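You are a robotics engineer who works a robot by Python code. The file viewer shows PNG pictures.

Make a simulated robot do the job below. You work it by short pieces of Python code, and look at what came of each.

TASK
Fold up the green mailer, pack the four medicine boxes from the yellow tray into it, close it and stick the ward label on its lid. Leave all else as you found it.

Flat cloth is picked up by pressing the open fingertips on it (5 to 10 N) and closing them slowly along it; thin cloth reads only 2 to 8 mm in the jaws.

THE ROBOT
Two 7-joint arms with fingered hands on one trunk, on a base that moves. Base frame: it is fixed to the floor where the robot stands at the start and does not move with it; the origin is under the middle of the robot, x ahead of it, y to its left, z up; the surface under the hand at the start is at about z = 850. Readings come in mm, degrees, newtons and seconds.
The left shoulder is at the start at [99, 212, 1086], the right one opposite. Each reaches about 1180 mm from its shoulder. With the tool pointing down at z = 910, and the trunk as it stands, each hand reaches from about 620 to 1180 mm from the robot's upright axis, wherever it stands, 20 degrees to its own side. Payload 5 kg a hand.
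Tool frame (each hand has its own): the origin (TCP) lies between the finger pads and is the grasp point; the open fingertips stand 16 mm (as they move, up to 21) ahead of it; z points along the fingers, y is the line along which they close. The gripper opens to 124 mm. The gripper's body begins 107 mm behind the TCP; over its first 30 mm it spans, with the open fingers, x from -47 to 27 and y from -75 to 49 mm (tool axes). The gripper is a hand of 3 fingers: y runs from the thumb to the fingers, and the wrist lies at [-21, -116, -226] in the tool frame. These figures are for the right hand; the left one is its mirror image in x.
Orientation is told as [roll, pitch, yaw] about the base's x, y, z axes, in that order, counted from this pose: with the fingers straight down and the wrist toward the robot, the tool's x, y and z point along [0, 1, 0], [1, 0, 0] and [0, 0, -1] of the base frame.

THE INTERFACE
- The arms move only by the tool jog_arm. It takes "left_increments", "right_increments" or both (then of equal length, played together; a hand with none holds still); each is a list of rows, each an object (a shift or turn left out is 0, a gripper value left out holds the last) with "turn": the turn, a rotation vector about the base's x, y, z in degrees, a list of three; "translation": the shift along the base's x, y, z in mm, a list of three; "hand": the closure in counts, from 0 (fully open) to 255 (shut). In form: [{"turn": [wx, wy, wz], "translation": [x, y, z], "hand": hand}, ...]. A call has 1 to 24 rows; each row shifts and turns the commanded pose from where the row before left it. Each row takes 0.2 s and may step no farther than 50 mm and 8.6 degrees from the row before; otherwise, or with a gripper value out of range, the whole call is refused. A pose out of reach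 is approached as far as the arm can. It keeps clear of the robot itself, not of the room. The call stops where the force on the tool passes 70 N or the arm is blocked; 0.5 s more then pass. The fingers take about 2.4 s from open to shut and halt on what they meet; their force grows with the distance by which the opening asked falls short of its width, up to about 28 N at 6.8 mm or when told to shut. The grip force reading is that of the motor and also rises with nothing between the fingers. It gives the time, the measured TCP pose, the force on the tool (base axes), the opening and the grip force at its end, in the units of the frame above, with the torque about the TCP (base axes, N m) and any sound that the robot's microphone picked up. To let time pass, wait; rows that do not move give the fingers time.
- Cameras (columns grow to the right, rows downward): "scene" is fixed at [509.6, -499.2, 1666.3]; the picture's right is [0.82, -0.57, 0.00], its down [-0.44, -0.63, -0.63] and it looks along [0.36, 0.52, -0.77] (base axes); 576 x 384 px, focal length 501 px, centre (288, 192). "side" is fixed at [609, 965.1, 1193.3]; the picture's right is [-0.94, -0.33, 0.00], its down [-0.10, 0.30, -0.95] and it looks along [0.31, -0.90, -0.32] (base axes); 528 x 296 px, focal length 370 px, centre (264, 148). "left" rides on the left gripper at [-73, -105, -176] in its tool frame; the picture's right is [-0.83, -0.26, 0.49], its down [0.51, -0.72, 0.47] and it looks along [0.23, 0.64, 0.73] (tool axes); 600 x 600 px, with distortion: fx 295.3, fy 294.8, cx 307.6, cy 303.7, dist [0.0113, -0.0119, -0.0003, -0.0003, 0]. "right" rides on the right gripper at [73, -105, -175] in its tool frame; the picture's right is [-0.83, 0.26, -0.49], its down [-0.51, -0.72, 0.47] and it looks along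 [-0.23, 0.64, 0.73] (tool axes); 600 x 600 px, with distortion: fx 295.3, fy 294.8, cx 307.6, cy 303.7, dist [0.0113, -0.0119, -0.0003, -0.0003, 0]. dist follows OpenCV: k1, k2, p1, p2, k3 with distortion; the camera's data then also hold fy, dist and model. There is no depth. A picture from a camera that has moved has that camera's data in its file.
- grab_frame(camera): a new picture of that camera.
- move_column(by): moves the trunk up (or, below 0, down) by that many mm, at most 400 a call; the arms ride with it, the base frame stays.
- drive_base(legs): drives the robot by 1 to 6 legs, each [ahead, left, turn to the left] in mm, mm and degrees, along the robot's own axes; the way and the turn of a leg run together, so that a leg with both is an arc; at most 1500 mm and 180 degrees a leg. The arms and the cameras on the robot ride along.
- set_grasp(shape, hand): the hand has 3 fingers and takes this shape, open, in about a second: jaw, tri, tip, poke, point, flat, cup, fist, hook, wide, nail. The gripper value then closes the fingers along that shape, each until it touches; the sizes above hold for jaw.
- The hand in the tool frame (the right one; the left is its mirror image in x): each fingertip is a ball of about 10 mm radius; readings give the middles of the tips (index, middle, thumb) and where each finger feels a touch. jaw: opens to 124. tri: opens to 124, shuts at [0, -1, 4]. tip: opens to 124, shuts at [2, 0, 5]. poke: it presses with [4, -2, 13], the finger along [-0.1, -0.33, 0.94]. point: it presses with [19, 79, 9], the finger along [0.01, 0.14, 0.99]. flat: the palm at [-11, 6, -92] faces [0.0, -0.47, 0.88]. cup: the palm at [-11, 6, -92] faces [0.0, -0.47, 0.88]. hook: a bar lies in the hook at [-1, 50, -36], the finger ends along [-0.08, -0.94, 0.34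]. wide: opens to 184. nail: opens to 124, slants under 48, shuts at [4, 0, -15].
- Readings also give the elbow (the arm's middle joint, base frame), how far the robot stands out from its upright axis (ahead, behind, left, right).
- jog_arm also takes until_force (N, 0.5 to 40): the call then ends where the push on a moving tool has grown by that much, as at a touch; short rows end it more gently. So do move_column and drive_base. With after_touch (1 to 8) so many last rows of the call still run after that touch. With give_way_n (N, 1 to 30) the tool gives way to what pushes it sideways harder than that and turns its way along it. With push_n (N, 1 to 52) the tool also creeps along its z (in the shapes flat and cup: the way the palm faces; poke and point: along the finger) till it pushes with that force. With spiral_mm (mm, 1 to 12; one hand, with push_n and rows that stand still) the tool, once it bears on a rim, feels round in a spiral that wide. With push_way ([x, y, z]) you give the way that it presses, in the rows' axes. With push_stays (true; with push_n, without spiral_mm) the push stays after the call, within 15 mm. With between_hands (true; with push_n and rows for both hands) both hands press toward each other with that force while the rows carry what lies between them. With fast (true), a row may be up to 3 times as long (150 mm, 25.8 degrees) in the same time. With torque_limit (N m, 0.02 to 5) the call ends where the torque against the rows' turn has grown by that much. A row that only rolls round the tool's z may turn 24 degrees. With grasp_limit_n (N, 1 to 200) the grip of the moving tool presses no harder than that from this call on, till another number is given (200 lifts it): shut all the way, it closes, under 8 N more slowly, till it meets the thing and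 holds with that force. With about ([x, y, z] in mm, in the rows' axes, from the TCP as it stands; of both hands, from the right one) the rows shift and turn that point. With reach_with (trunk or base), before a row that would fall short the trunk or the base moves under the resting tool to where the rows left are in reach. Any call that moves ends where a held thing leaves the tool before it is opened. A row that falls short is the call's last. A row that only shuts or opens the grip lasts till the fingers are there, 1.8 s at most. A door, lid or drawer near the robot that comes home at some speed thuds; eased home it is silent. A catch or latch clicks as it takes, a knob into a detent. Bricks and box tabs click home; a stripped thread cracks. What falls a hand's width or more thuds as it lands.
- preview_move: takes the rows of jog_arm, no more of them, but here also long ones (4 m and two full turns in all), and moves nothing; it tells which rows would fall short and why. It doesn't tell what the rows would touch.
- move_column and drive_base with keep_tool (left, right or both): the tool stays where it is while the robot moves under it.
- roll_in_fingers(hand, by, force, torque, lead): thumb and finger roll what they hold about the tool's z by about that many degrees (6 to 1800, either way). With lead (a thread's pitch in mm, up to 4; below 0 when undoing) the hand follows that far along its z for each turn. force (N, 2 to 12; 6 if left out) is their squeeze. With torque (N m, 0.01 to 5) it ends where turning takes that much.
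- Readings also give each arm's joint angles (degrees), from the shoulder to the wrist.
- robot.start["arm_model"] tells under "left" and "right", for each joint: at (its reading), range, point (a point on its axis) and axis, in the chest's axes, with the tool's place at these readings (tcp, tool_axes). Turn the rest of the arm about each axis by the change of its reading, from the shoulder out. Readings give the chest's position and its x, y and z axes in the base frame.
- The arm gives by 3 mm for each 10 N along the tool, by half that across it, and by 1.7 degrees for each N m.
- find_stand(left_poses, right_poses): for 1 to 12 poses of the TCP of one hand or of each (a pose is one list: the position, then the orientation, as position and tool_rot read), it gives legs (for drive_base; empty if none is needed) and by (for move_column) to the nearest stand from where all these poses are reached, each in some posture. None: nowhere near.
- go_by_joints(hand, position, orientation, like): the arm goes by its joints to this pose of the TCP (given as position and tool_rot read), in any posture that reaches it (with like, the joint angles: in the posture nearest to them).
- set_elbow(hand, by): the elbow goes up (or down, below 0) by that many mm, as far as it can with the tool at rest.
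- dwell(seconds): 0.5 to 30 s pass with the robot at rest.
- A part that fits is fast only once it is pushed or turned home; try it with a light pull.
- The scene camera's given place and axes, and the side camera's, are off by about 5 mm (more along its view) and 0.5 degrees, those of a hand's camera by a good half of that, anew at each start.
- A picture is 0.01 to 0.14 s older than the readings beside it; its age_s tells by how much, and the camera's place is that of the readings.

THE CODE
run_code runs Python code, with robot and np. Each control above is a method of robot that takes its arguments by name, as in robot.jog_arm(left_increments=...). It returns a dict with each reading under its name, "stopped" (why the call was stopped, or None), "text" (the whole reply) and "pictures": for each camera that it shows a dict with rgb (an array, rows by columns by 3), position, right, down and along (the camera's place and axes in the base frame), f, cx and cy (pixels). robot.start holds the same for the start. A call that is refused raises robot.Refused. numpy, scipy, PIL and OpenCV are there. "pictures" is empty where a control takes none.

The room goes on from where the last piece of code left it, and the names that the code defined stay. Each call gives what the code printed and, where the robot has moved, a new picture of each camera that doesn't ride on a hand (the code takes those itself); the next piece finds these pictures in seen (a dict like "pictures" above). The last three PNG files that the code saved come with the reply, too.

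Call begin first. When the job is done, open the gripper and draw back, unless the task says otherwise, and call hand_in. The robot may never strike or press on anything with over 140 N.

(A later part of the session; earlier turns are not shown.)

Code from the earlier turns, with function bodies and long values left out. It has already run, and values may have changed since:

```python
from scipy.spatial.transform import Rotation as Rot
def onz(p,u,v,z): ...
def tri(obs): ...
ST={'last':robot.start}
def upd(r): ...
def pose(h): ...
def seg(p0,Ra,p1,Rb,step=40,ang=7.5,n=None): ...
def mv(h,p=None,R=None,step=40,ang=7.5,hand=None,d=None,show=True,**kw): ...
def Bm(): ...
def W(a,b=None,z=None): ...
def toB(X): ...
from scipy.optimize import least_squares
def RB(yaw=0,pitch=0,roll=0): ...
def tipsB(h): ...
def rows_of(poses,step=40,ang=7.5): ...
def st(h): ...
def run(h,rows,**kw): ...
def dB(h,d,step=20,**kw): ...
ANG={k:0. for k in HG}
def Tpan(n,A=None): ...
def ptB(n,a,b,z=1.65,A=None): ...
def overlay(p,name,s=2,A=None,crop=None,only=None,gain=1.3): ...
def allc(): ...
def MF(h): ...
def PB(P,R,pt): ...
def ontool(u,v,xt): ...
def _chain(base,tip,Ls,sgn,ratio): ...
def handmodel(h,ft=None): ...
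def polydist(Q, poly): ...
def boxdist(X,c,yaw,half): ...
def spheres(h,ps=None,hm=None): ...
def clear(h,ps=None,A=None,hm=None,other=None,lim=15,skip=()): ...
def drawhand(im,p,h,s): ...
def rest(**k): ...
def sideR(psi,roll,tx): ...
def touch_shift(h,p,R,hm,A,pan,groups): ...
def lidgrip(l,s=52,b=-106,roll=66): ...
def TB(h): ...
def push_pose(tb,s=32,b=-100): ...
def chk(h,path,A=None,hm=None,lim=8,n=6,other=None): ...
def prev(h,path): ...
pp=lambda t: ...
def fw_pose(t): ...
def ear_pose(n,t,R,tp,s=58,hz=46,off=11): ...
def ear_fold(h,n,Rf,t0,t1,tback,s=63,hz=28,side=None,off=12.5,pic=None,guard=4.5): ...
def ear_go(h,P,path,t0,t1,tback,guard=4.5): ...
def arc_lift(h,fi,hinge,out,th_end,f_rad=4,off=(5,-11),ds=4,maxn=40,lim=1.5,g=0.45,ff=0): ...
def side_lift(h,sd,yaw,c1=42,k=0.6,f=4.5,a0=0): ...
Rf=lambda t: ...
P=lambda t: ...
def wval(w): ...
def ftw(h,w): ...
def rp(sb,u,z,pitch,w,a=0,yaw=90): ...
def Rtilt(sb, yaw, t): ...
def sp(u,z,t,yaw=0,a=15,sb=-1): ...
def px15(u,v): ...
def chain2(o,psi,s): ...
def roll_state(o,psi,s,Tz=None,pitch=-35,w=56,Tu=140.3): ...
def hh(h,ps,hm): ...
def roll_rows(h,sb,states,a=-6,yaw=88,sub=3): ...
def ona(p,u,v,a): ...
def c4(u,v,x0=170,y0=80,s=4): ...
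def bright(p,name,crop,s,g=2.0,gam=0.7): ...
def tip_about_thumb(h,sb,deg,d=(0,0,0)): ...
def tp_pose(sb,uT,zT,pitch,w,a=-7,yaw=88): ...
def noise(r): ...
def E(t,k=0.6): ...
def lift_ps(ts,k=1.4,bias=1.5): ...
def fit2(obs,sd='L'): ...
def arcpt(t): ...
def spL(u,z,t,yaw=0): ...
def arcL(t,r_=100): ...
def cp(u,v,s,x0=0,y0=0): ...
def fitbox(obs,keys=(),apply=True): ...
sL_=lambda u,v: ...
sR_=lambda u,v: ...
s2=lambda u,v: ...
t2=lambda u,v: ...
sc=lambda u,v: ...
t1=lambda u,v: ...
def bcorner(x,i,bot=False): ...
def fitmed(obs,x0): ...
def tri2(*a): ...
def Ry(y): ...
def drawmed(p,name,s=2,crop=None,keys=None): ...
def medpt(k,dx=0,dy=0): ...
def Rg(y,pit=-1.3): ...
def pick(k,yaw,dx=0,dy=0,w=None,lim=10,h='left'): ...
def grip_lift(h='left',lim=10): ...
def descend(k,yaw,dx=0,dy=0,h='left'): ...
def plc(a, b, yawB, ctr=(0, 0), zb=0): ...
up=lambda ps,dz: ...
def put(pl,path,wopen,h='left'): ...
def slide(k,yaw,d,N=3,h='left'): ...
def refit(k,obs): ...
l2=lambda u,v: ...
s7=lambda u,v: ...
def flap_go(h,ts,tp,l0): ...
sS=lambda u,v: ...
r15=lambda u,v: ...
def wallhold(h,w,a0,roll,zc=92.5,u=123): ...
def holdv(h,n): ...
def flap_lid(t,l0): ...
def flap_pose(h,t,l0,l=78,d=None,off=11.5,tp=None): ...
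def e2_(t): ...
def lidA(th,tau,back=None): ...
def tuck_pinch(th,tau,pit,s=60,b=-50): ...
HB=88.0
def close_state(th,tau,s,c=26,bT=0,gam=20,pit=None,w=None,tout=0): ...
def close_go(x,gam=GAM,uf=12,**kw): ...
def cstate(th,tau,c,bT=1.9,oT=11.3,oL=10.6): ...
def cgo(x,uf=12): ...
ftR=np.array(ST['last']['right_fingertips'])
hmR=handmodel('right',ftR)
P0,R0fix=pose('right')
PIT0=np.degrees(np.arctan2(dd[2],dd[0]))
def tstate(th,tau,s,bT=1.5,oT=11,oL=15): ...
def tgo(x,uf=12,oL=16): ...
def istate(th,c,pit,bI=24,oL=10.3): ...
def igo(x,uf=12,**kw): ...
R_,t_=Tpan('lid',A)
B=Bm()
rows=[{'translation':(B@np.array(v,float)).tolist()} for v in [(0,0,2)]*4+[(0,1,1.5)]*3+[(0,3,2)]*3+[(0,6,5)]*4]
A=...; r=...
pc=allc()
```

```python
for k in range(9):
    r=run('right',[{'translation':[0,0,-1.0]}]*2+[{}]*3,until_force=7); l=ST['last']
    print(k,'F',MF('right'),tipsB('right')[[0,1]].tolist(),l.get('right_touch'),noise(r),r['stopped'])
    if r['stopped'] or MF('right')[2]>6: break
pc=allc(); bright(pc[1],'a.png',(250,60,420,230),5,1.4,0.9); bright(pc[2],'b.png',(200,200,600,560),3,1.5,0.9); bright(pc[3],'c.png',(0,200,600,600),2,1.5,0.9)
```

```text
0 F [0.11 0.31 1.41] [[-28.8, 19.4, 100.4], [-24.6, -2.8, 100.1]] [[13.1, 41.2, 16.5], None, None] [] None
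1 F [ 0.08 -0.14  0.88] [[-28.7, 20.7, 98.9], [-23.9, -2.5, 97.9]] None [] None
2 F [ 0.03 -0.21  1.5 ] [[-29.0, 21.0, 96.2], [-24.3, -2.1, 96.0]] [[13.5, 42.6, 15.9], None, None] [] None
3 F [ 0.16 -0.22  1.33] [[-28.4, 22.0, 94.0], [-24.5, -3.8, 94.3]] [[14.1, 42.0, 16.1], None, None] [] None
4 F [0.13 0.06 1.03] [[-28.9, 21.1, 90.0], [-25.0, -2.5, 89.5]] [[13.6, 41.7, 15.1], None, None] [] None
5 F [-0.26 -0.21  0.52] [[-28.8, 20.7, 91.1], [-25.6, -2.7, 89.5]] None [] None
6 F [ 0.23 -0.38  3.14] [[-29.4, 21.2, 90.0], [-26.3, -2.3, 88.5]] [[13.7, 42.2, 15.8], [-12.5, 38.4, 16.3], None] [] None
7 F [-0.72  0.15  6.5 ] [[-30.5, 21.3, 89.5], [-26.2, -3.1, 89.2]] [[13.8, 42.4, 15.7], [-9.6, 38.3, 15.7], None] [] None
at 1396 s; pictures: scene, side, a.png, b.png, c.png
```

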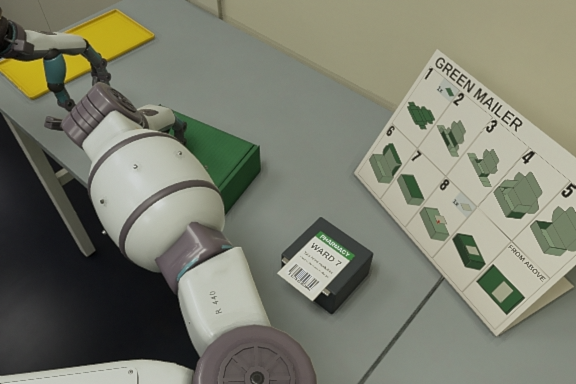

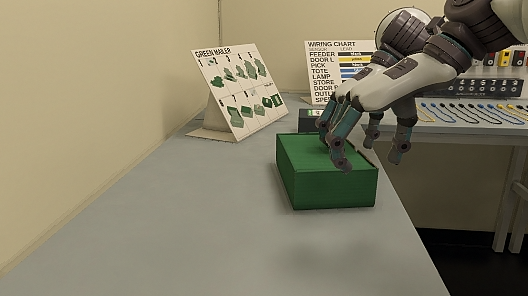

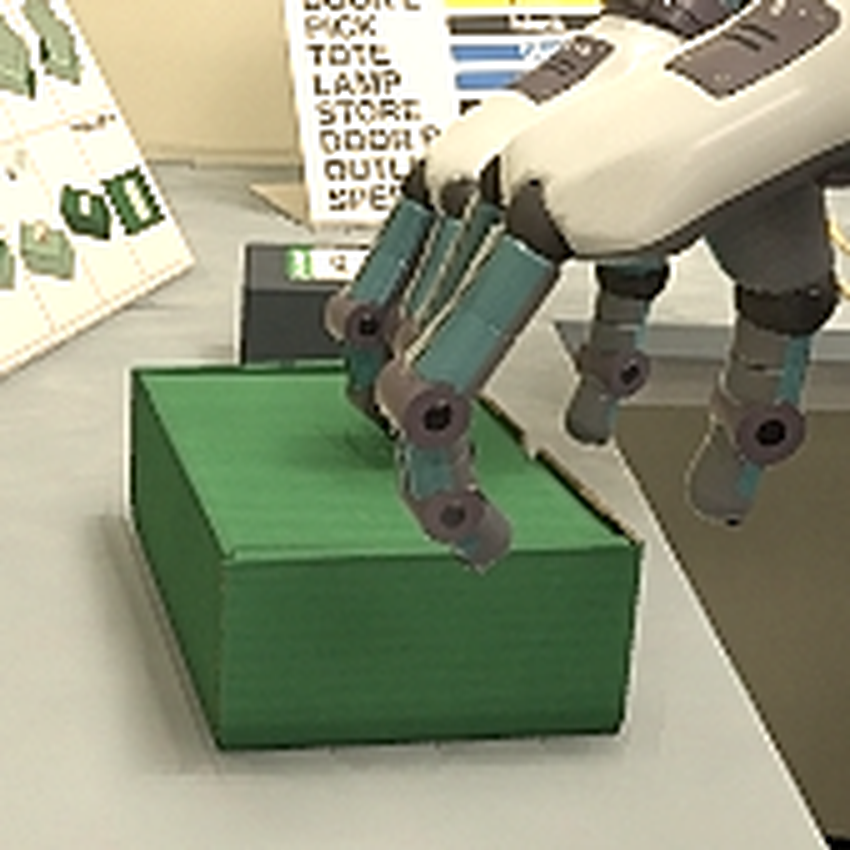

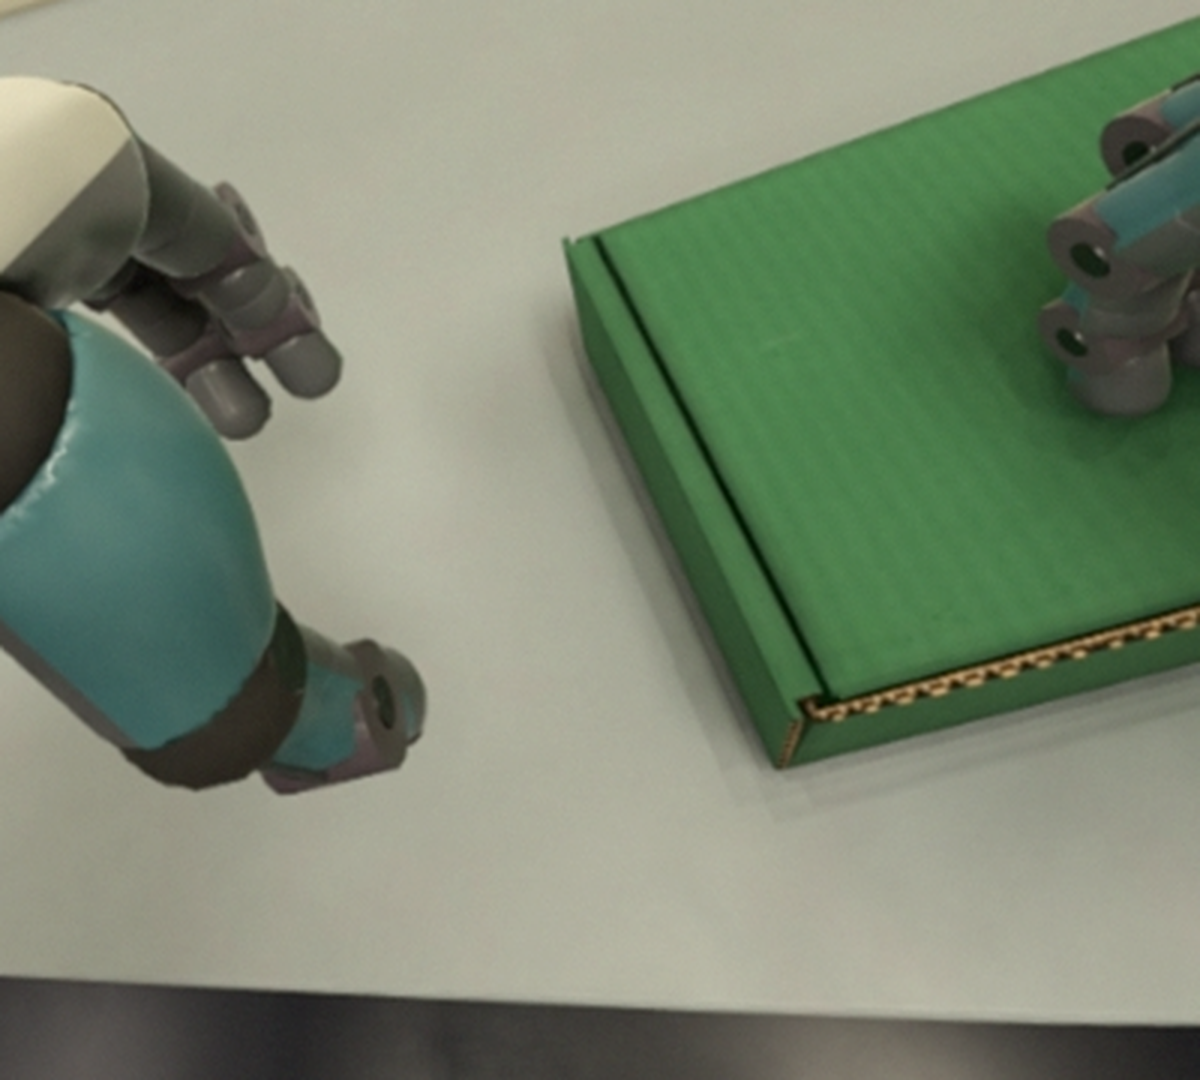

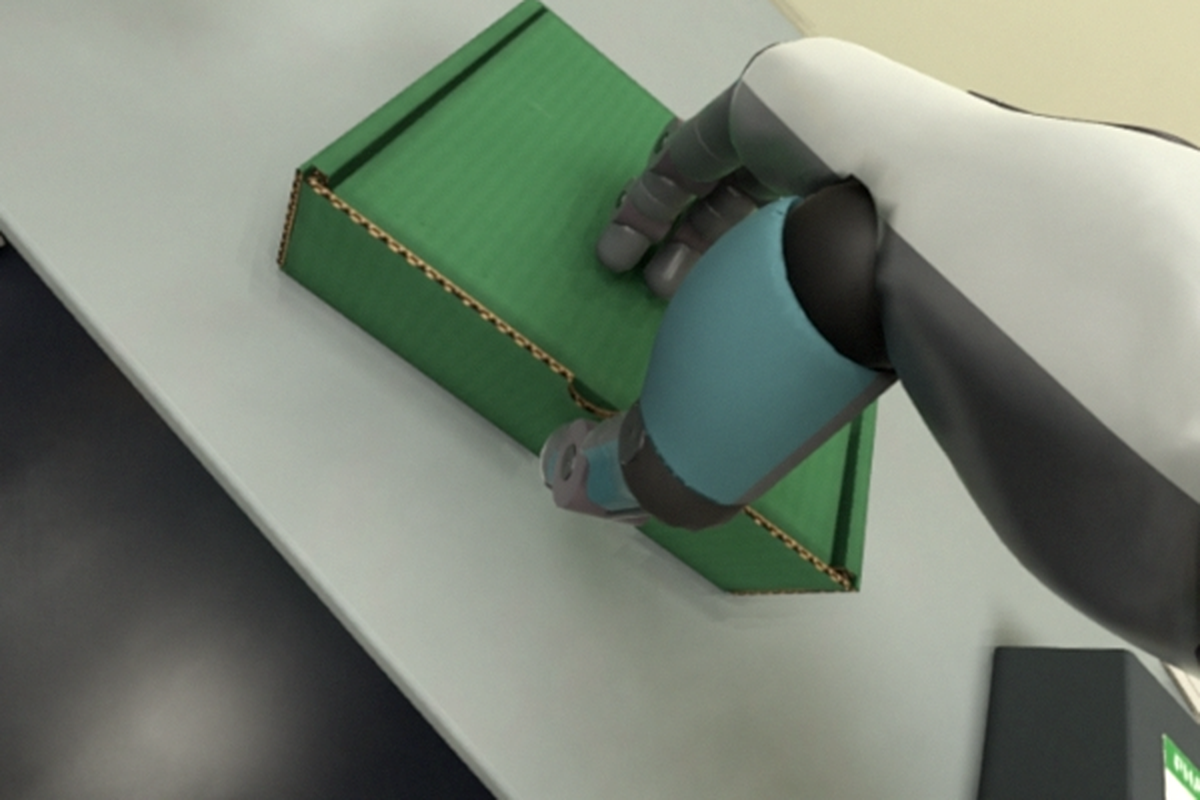

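```python
for k in range(3):
    r=run('right',[{'translation':[0,0,2.0]}]*3+[{}]*3); l=ST['last']
    print(k,'F',MF('right'),tipsB('right')[[0,1]].tolist(),l.get('right_touch'),noise(r),r['stopped'])
if not ST['last'].get('right_touch'):
    dB('right',[0,0,40])
upd(robot.dwell(seconds=4))
pc=allc(); bright(pc[1],'a.png',(250,60,420,230),5,1.4,0.9); bright(pc[2],'b.png',(200,200,600,560),3,1.5,0.9); bright(pc[3],'c.png',(0,200,600,600),2,1.5,0.9)
```

```text
0 F [ 0.21 -0.01 -0.07] [[-29.8, 21.2, 91.2], [-25.6, -3.3, 90.8]] None [] None
1 F [-0.1  -0.05 -0.24] [[-30.1, 20.9, 99.1], [-25.8, -3.5, 98.7]] None [] None
2 F [-0.31 -0.32  0.38] [[-30.9, 20.7, 104.2], [-26.7, -3.7, 103.8]] None [] None
R tips [[-28.8, 21.3, 144.4], [-24.5, -3.1, 144.0], [-106.3, -2.7, 143.9]] F [-0.9 -0.3 -1. ] w 60.7 g 0.1  []
at 1405 s; pictures: scene, side, a.png, b.png, c.png
```

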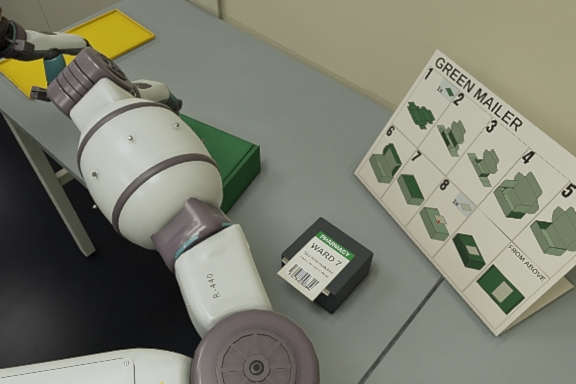

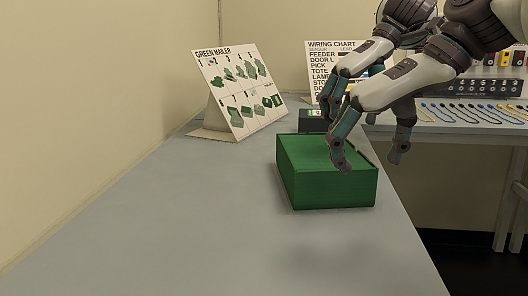

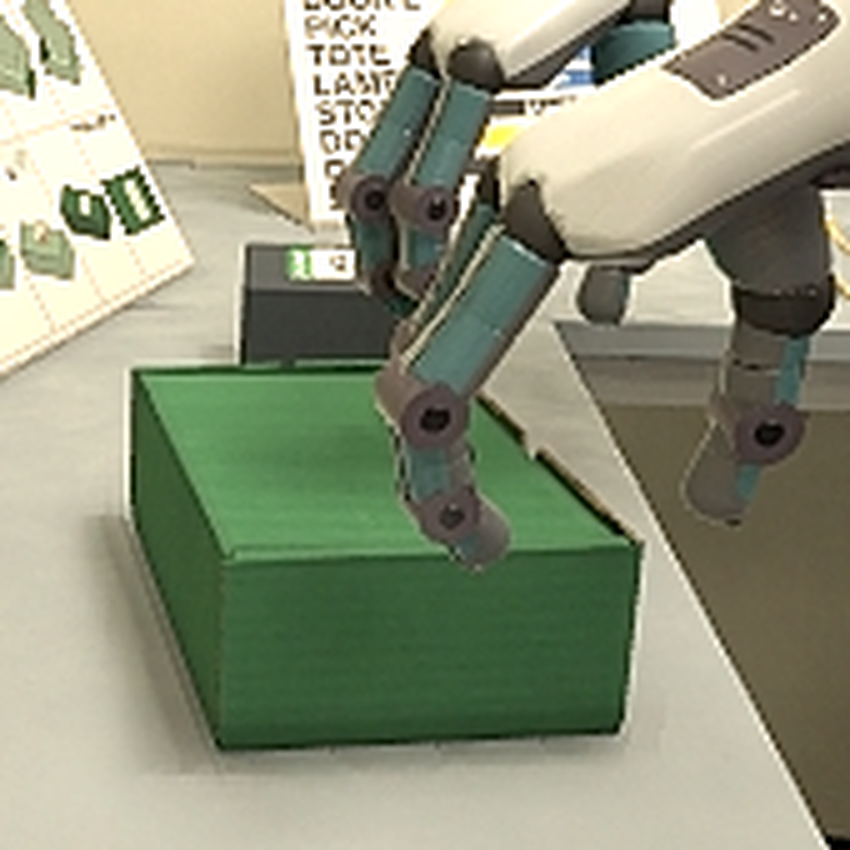

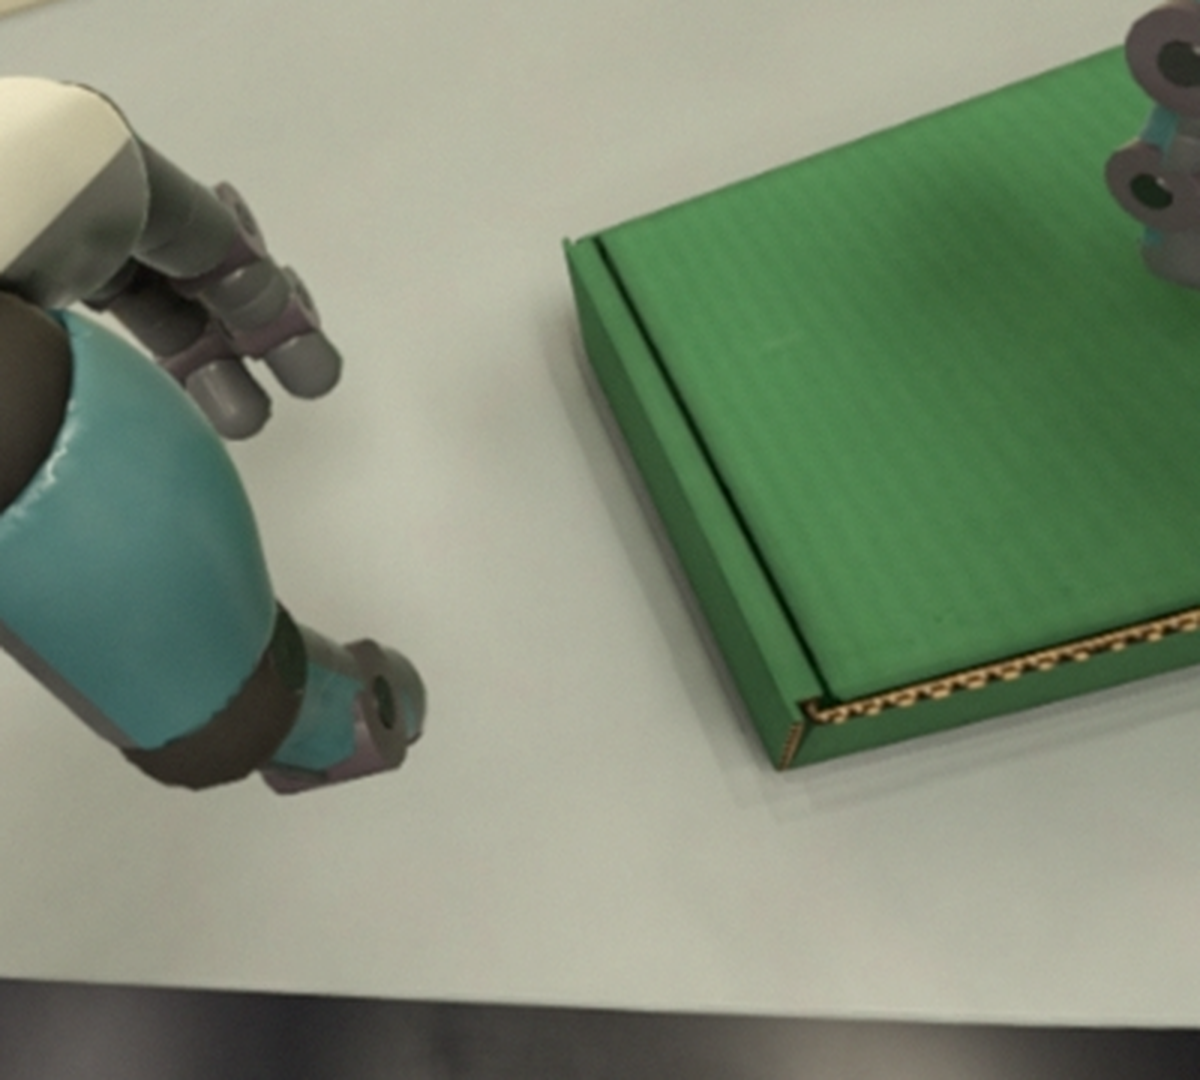

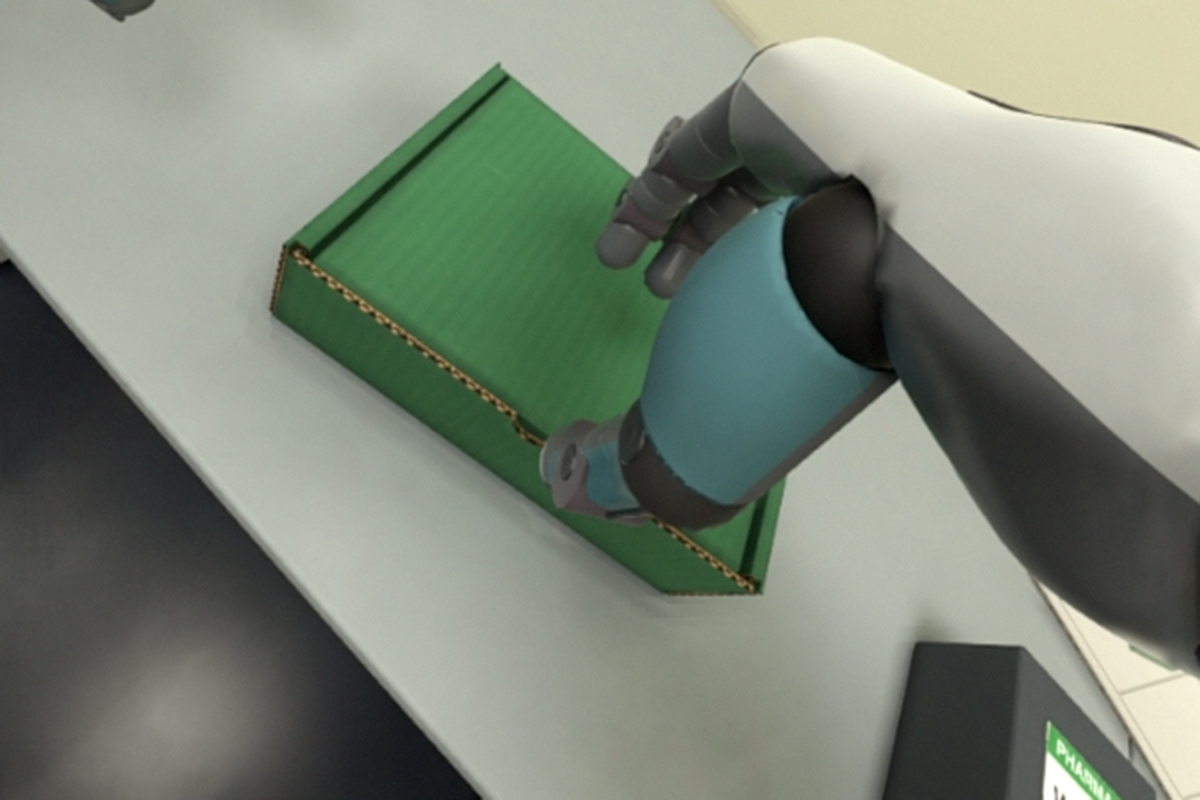

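```python
ANG.update(rest(back=88,lid=93.5,tuck=92) if isinstance(rest(back=88),dict) else {})
print({k:round(float(v),1) for k,v in ANG.items()})
V1=(np.array([730,-150,1060.]),Rg(20,0))
print(prev('right',[pose('right'),up(pose('right'),60),V1]))
for pit in (-55,-65,-75,-85):
    Pk=(np.array([765,-183,923.]),Rg(13,pit)); Pl=(W([-42,-19,108]),RB(0,pit))
    for nm,ps in (('pick',Pk),('place',Pl)):
        t=robot.preview_move(right_increments=rows_of([pose('right'),V1,ps],step=500,ang=100))['text']; print(pit,nm,t[:420].replace('\n',' | '))
```

```text
{'front': 89.1, 'back': 88.0, 'lid': 93.5, 'tuck': 92.0, 'eFL': 90.0, 'eBL': 90.0, 'fL': 95.1, 'oL': 90.0, 'sL': 90.0, 'iL': 90.0, 'eFR': 90.0, 'eBR': 90.0, 'fR': 94.0, 'oR': 90.0, 'sR': 90.0, 'iR': 90.0}
every row is in reach
True
-55 pick every row is in reach | right fingertips at the last pose, as now bent (base frame): [[789.0, -169.0, 953.0], [794.0, -193.0, 953.0], [744.0, -188.0, 887.0]]
-55 place every row is in reach | right fingertips at the last pose, as now bent (base frame): [[742.0, 178.0, 988.0], [753.0, 155.0, 988.0], [703.0, 150.0, 922.0]]
-65 pick every row is in reach | right fingertips at the last pose, as now bent (base frame): [[783.0, -170.0, 957.0], [789.0, -195.0, 957.0], [751.0, -187.0, 884.0]]
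-65 place every row is in reach | right fingertips at the last pose, as now bent (base frame): [[737.0, 176.0, 992.0], [748.0, 153.0, 992.0], [709.0, 153.0, 919.0]]
-75 pick every row is in reach | right fingertips at the last pose, as now bent (base frame): [[777.0, -172.0, 960.0], [783.0, -196.0, 960.0], [758.0, -185.0, 882.0]]
-75 place every row is in reach | right fingertips at the last pose, as now bent (base frame): [[731.0, 173.0, 995.0], [742.0, 150.0, 995.0], [715.0, 156.0, 917.0]]
-85 pick every row is in reach | right fingertips at the last pose, as now bent (base frame): [[771.0, -173.0, 963.0], [776.0, -198.0, 962.0], [764.0, -184.0, 882.0]]
-85 place every row is in reach | right fingertips at the last pose, as now bent (base frame): [[725.0, 170.0, 998.0], [736.0, 147.0, 997.0], [721.0, 159.0, 917.0]]
at 1405 s; pictures: scene, side
```

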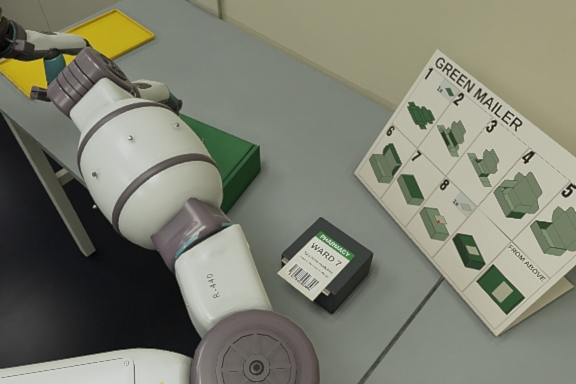

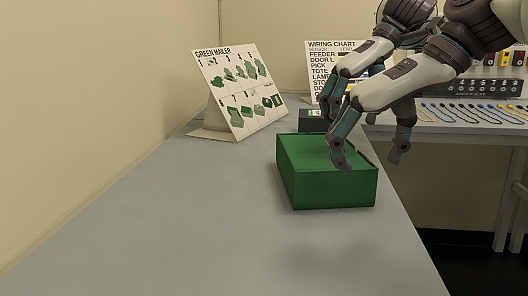

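```python
mv('right',d=[0,0,60],show=False)
mv('right',np.array([730,-200,1060.]),Rg(5,0))
pc=allc(); pV1=pc[3]; bright(pc[3],'a.png',(0,0,600,600),2,1.15,0.9); bright(pc[0],'b.png',(260,200,400,330),7,1.1,0.9); bright(pc[0],'c.png',(400,170,560,340),6,1.1,0.9)
pSc=pc[0]
```

```text
R p [ 730.2 -201.1 1060. ] rot [0.4 0.2 5. ] F [-0.7  0.3  0.6] w 60.6 g 0.1 jaw
  t 1408.3 stopped: None ["right joints allow a turn about the tool's z of: [120.0, -220.0]"]
at 1408 s; pictures: scene, side, a.png, b.png, c.png
```

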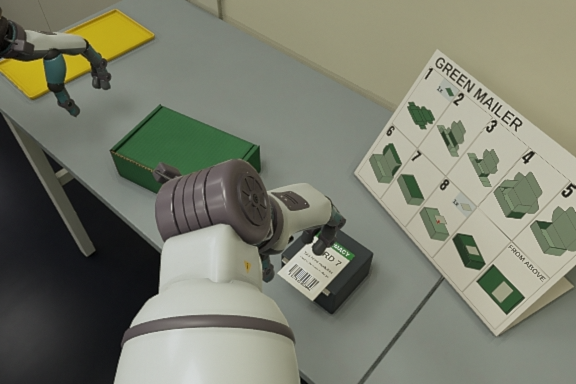

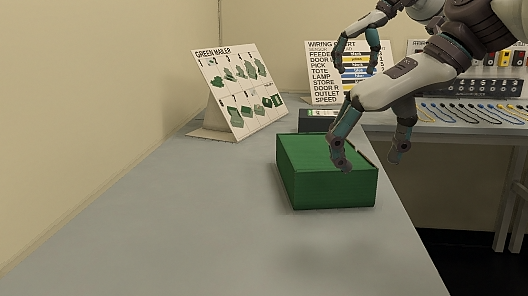

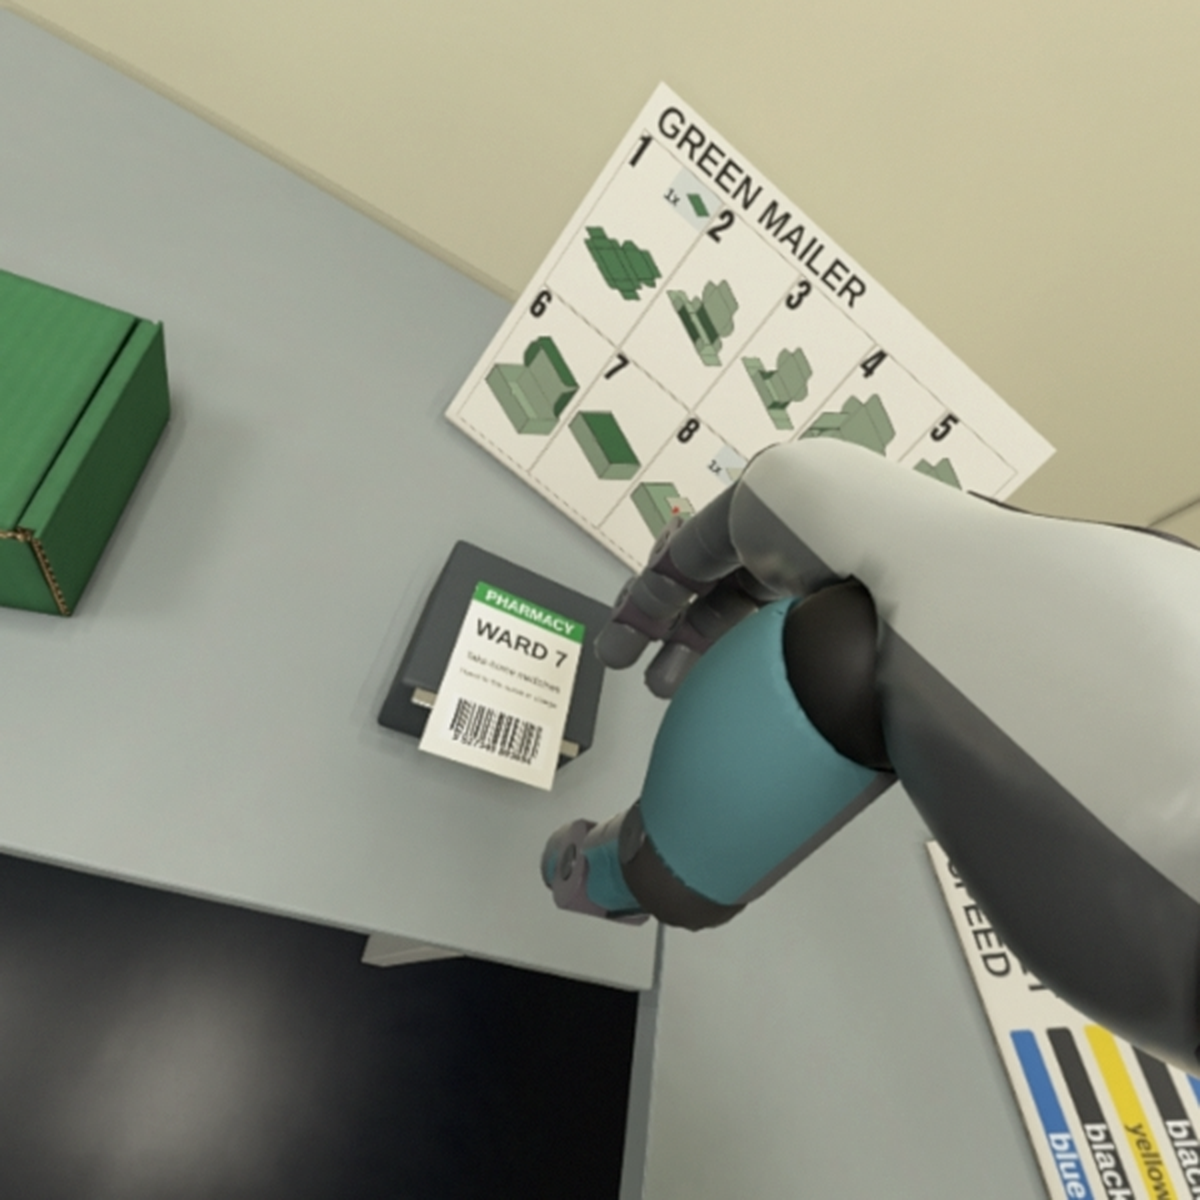

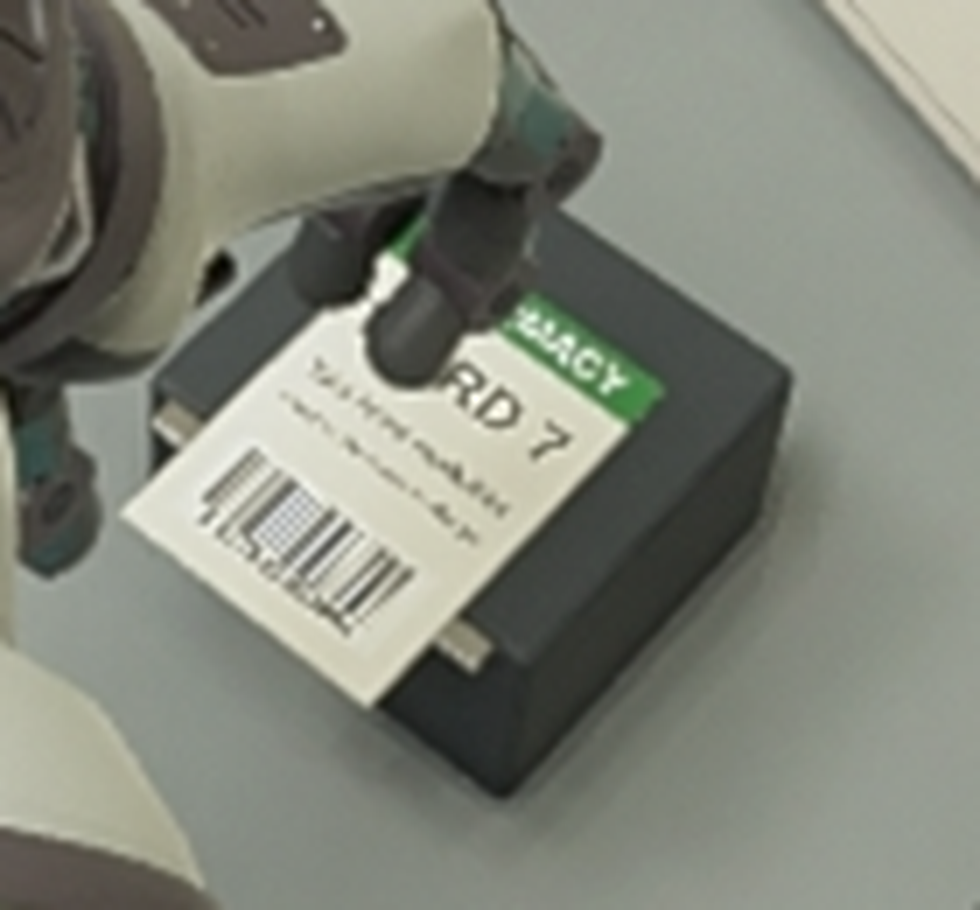

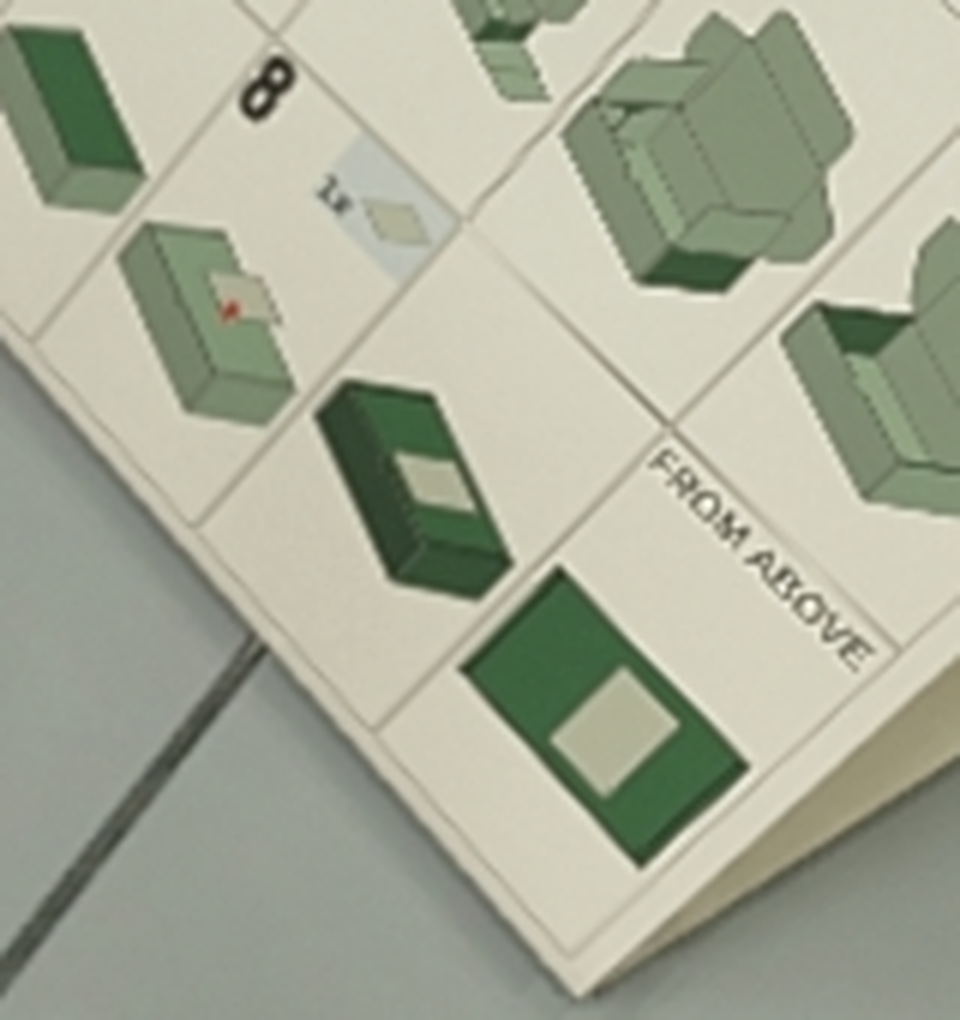

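```python
import cv2
H=cv2.getPerspectiveTransform(np.float32([[560,565],[749,765],[642,868],[460,668]]),np.float32([[-129,82.5],[129,82.5],[129,-82.5],[-129,-82.5]]))
Lc=cv2.perspectiveTransform(np.float32([[[623,665],[680,724],[607,798],[550,738]]]),H)[0]; print(Lc.round(1),Lc.mean(0))
h2=lambda u,v:(u/2-.5,v/2-.5)
for nm,uv in (('tab2a',(655,990)),('tab2b',(620,1199)),('tab1corner',(655,985)),('tab1edge',(0,850)),('chartBL',(930,845)),('chart2',(1035,1199))): print(nm,np.round(onz(pV1,*h2(*uv),850)))
s7=lambda u,v:(260+(u+.5)/7-.5,200+(v+.5)/7-.5)
for nm,a,b in (('FL',(418,749),(118,516)),('FR',(551,790),(372,711)),('BR',(586,625),(668,385)),('barR',(578,756),(478,672)),('barL',(410,699),(152,420)),('dispFRtop',(592,748),(527,668))):
    print(nm,tri([(pV1,*h2(*a)),(pSc,*s7(*b))]))
bright(pV1,'a.png',(170,255,330,415),7,1.1,0.9)
print(ST['last']['right_elbow'],ST['last']['right_joint angles'])
```

```text
[[-18.7  56.9]
 [ 58.1  58.2]
 [ 59.7 -58.3]
 [-18.7 -60.1]] [20.09 -0.81]
tab2a [ 717. -365.  850.]
tab2b [ 617. -377.  850.]
tab1corner [ 719. -364.  850.]
tab1edge [633. -20. 850.]
chartBL [ 951. -621.  850.]
chart2 [ 717. -733.  850.]
FL (array([ 743.05, -149.48,  925.44]), [array([ 0.1, -0.1]), array([-0.,  0.])])
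FR (array([ 762.71, -224.67,  923.67]), [array([ 0.1, -0.2]), array([-0.1,  0.1])])
BR (array([ 874.15, -197.65,  926.89]), [array([ 0.1, -0.3]), array([-0.1,  0.2])])
barR (array([ 789.07, -231.  ,  924.2 ]), [array([-0. ,  0.1]), array([ 0. , -0.1])])
barL (array([ 765.5 , -131.06,  922.9 ]), [array([ 0.2, -0.4]), array([-0.2,  0.2])])
dispFRtop (array([ 798.69, -236.97,  924.57]), [array([ 0.1, -0.1]), array([-0. ,  0.1])])
[354.6, -578.3, 1199.7] [114.4, 83.3, -71.9, 125.4, 67.9, -77.4, 53.0]
at 1408 s; pictures: a.png
```

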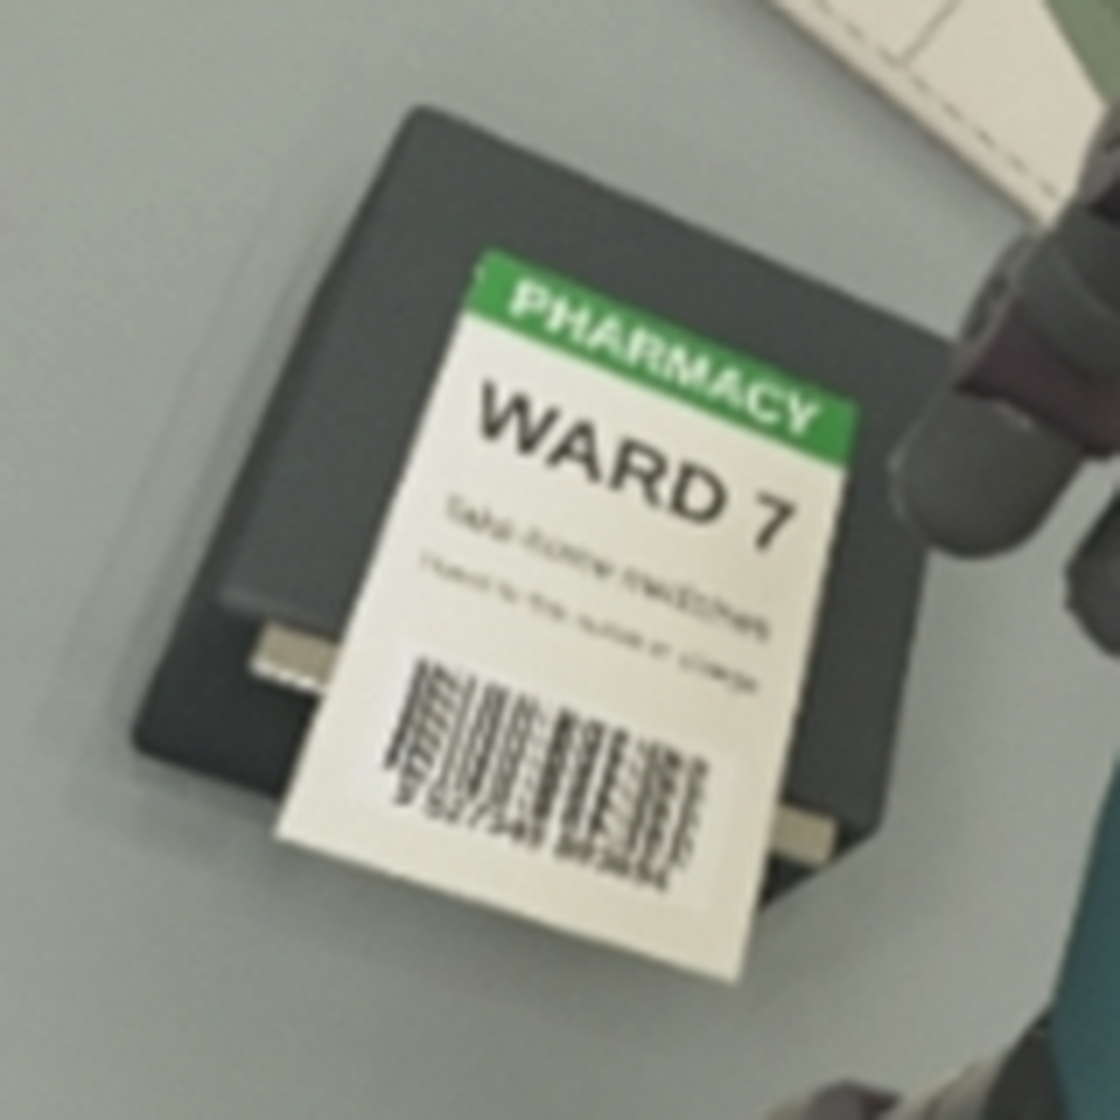

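```python
LYAW=13.8; eL=np.array([np.cos(np.radians(LYAW)),np.sin(np.radians(LYAW)),0]); nL=np.array([-eL[1],eL[0],0])
LF0=np.array([753.5,-186.3,924.3])
def wristp(h,ps=None):
    ps=ps or pose(h); return ps[0]+ps[1]@np.array([-21 if h=='right' else 21,-116,-226.])
def pick_pose(depth,dz=0,pit=-74,yaw=LYAW):
    R_=Rg(yaw,pit); return (LF0+eL*depth+[0,0,dz]-R_@np.array([2,0,4.5]),R_)
mv('right',np.array([770,-210,1165.]),Rg(5,0))
hmL=handmodel('left',ftw('left',34))
pathL=[pose('left'),up(pose('left'),70),(np.array([620,150,1080.]),Rg(15,-30)),(np.array([650,-120,1020.]),Rg(12,-60)),pick_pose(-60,15),pick_pose(12.5)]
prev('left',pathL)
chk('left',pathL,hm=hmL,lim=25)
for ps in pathL: print(ps[0].round(),wristp('left',ps).round(),hh('left',ps,hmL))
print(ST['last']['right_elbow'])
```

```text
R p [ 768.8 -212.9 1167. ] rot [-0.4  0.2  5. ] F [0.4 0.3 0.5] w 60.6 g 0.1 jaw
  t 1409.8 stopped: None ["right joints allow a turn about the tool's z of: [130.0, -200.0]"]
left hand would fall short: row 3, 4, 5 (row 3: joint 2, 6 at its end (1 is at the shoulder); short by 18.0 mm and 2.0 degrees; another posture of the arm reaches the last pose; with reach_with the robot looks for a place from which the rows are in reach)
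   [-224. -316.  106.] {('wrist', 'table'): -3.0}
   [-224. -334.   91.] {('wrist', 'table'): -31.0, ('cam', 'table'): 9.0, ('flange', 'table'): 14.0}
   [-224. -334.   91.] {('wrist', 'table'): -31.0, ('cam', 'table'): 9.0, ('flange', 'table'): 14.0}
   [-209. -337.   88.] {('wrist', 'table'): -34.0, ('cam', 'table'): 6.0, ('flange', 'table'): 11.0}
   [-195. -340.   85.] {('stalk', 'table'): 24.0, ('wrist', 'table'): -37.0, ('cam', 'table'): 3.0, ('flange', 'table'): 8.0}
   [-181. -343.   82.] {('stalk', 'table'): 21.0, ('wrist', 'table'): -40.0, ('cam', 'table'): 0.0, ('flange', 'table'): 5.0, ('mid3', 'disp'): 18.0, ('idx3', 'disp'): 18.0, ('th3', 'disp'): 12.0}
   [-167. -346.   79.] {('stalk', 'table'): 18.0, ('wrist', 'table'): -43.0, ('cam', 'table'): -3.0, ('flange', 'table'): 2.0, ('mid3', 'disp'): 15.0, ('idx3', 'disp'): 14.0, ('th2', 'disp'): 23.0, ('th3', 'disp'): -2.0}
   [-153. -349.   76.] {('stalk', 'table'): 15.0, ('wrist', 'table'): -46.0, ('cam', 'table'): -6.0, ('flange', 'table'): -1.0, ('mid3', 'disp'): 12.0, ('idx3', 'disp'): 11.0, ('th2', 'disp'): 8.0, ('th3', 'disp'): -17.0}
[642. 381. 989.] [ 510.  375. 1207.] (425, np.str_('cam'), np.str_('cam'))
[ 642.  381. 1059.] [ 510.  375. 1277.] (405, np.str_('cam'), np.str_('cam'))
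[ 620.  150. 1080.] [ 408.  115. 1218.] (261, np.str_('cam'), np.str_('cam'))
[ 650. -120. 1020.] [ 397. -152. 1033.] (119, np.str_('idx1'), np.str_('th3'))
[ 692. -204.  941.] [ 444. -243.  891.] (145, np.str_('idx1'), np.str_('th3'))
[ 762. -186.  926.] [ 515. -225.  876.] (149, np.str_('idx1'), np.str_('th3'))
[396.3, -555.6, 1218.0]
at 1410 s; pictures: scene, side
```

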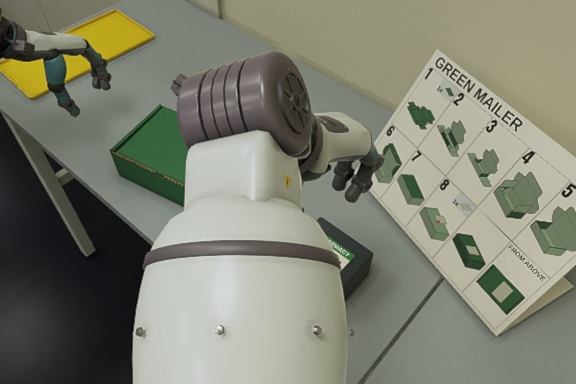

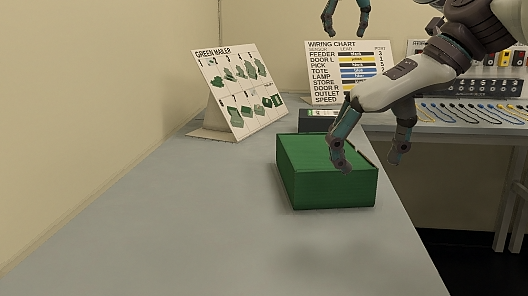

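```python
AM=robot.start['arm_model']
def chest():
    l=ST['last']; return np.array(l['chest position'],float),np.array(l['chest axes'],float).T
def fk(h,qd,ch=None):
    m=AM[h]; c,C=ch or chest(); R=np.eye(3); t=np.zeros(3); pts=[]
    for j in range(7):
        p=np.array(m['point'][j]); ax=np.array(m['axis'][j]); ax=ax/np.linalg.norm(ax)
        pts.append(R@p+t)
        Rl=Rot.from_rotvec(ax*np.radians(qd[j]-m['at'][j])).as_matrix()
        t=R@(p-Rl@p)+t; R=R@Rl
    P=c+C@(R@np.array(m['tcp'])+t); Rt=C@R@np.array(m['tool_axes']).T
    return P,Rt,c+np.array(pts)@C.T
for h in ('left','right'):
    P,Rt,pts=fk(h,ST['last'][h+'_joint angles']); print(h,P.round(),pose(h)[0],np.degrees(Rot.from_matrix(Rt@pose(h)[1].T).magnitude()).round(1),pts[[1,3,5]].round().tolist(),ST['last'][h+'_elbow'],wristp(h).round())
def iks(h,ps,ch=None,n=40,seed=0):
    rg=np.array(AM[h]['range']); rs=np.random.RandomState(seed); out=[]
    def f(q):
        P,Rt,_=fk(h,q,ch); return np.r_[P-ps[0],np.degrees(Rot.from_matrix(Rt@ps[1].T).as_rotvec())*3]
    for k in range(n):
        q0=rs.uniform(rg[:,0]+5,rg[:,1]-5); s=least_squares(f,q0,bounds=(rg[:,0],rg[:,1]),max_nfev=40)
        if s.cost<1: out.append(s.x)
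    return out
print(np.array(ST['last']['chest axes']).round(2))
```

```text
left [642. 381. 989.] [641.7 381.2 988.8] 0.1 [[41.0, 265.0, 1203.0], [220.0, 709.0, 1232.0], [510.0, 375.0, 1206.0]] [216.7, 709.6, 1232.9] [ 510.  375. 1207.]
right [ 769. -212. 1167.] [ 768.8 -212.9 1167. ] 0.1 [[148.0, -145.0, 1203.0], [396.0, -555.0, 1220.0], [656.0, -241.0, 1393.0]] [396.3, -555.6, 1218.0] [ 656. -242. 1394.]
[[ 0.84  0.22 -0.5 ]
 [-0.25  0.97 -0.  ]
 [ 0.48  0.13  0.87]]
at 1410 s; pictures: none, as the robot has not moved
```

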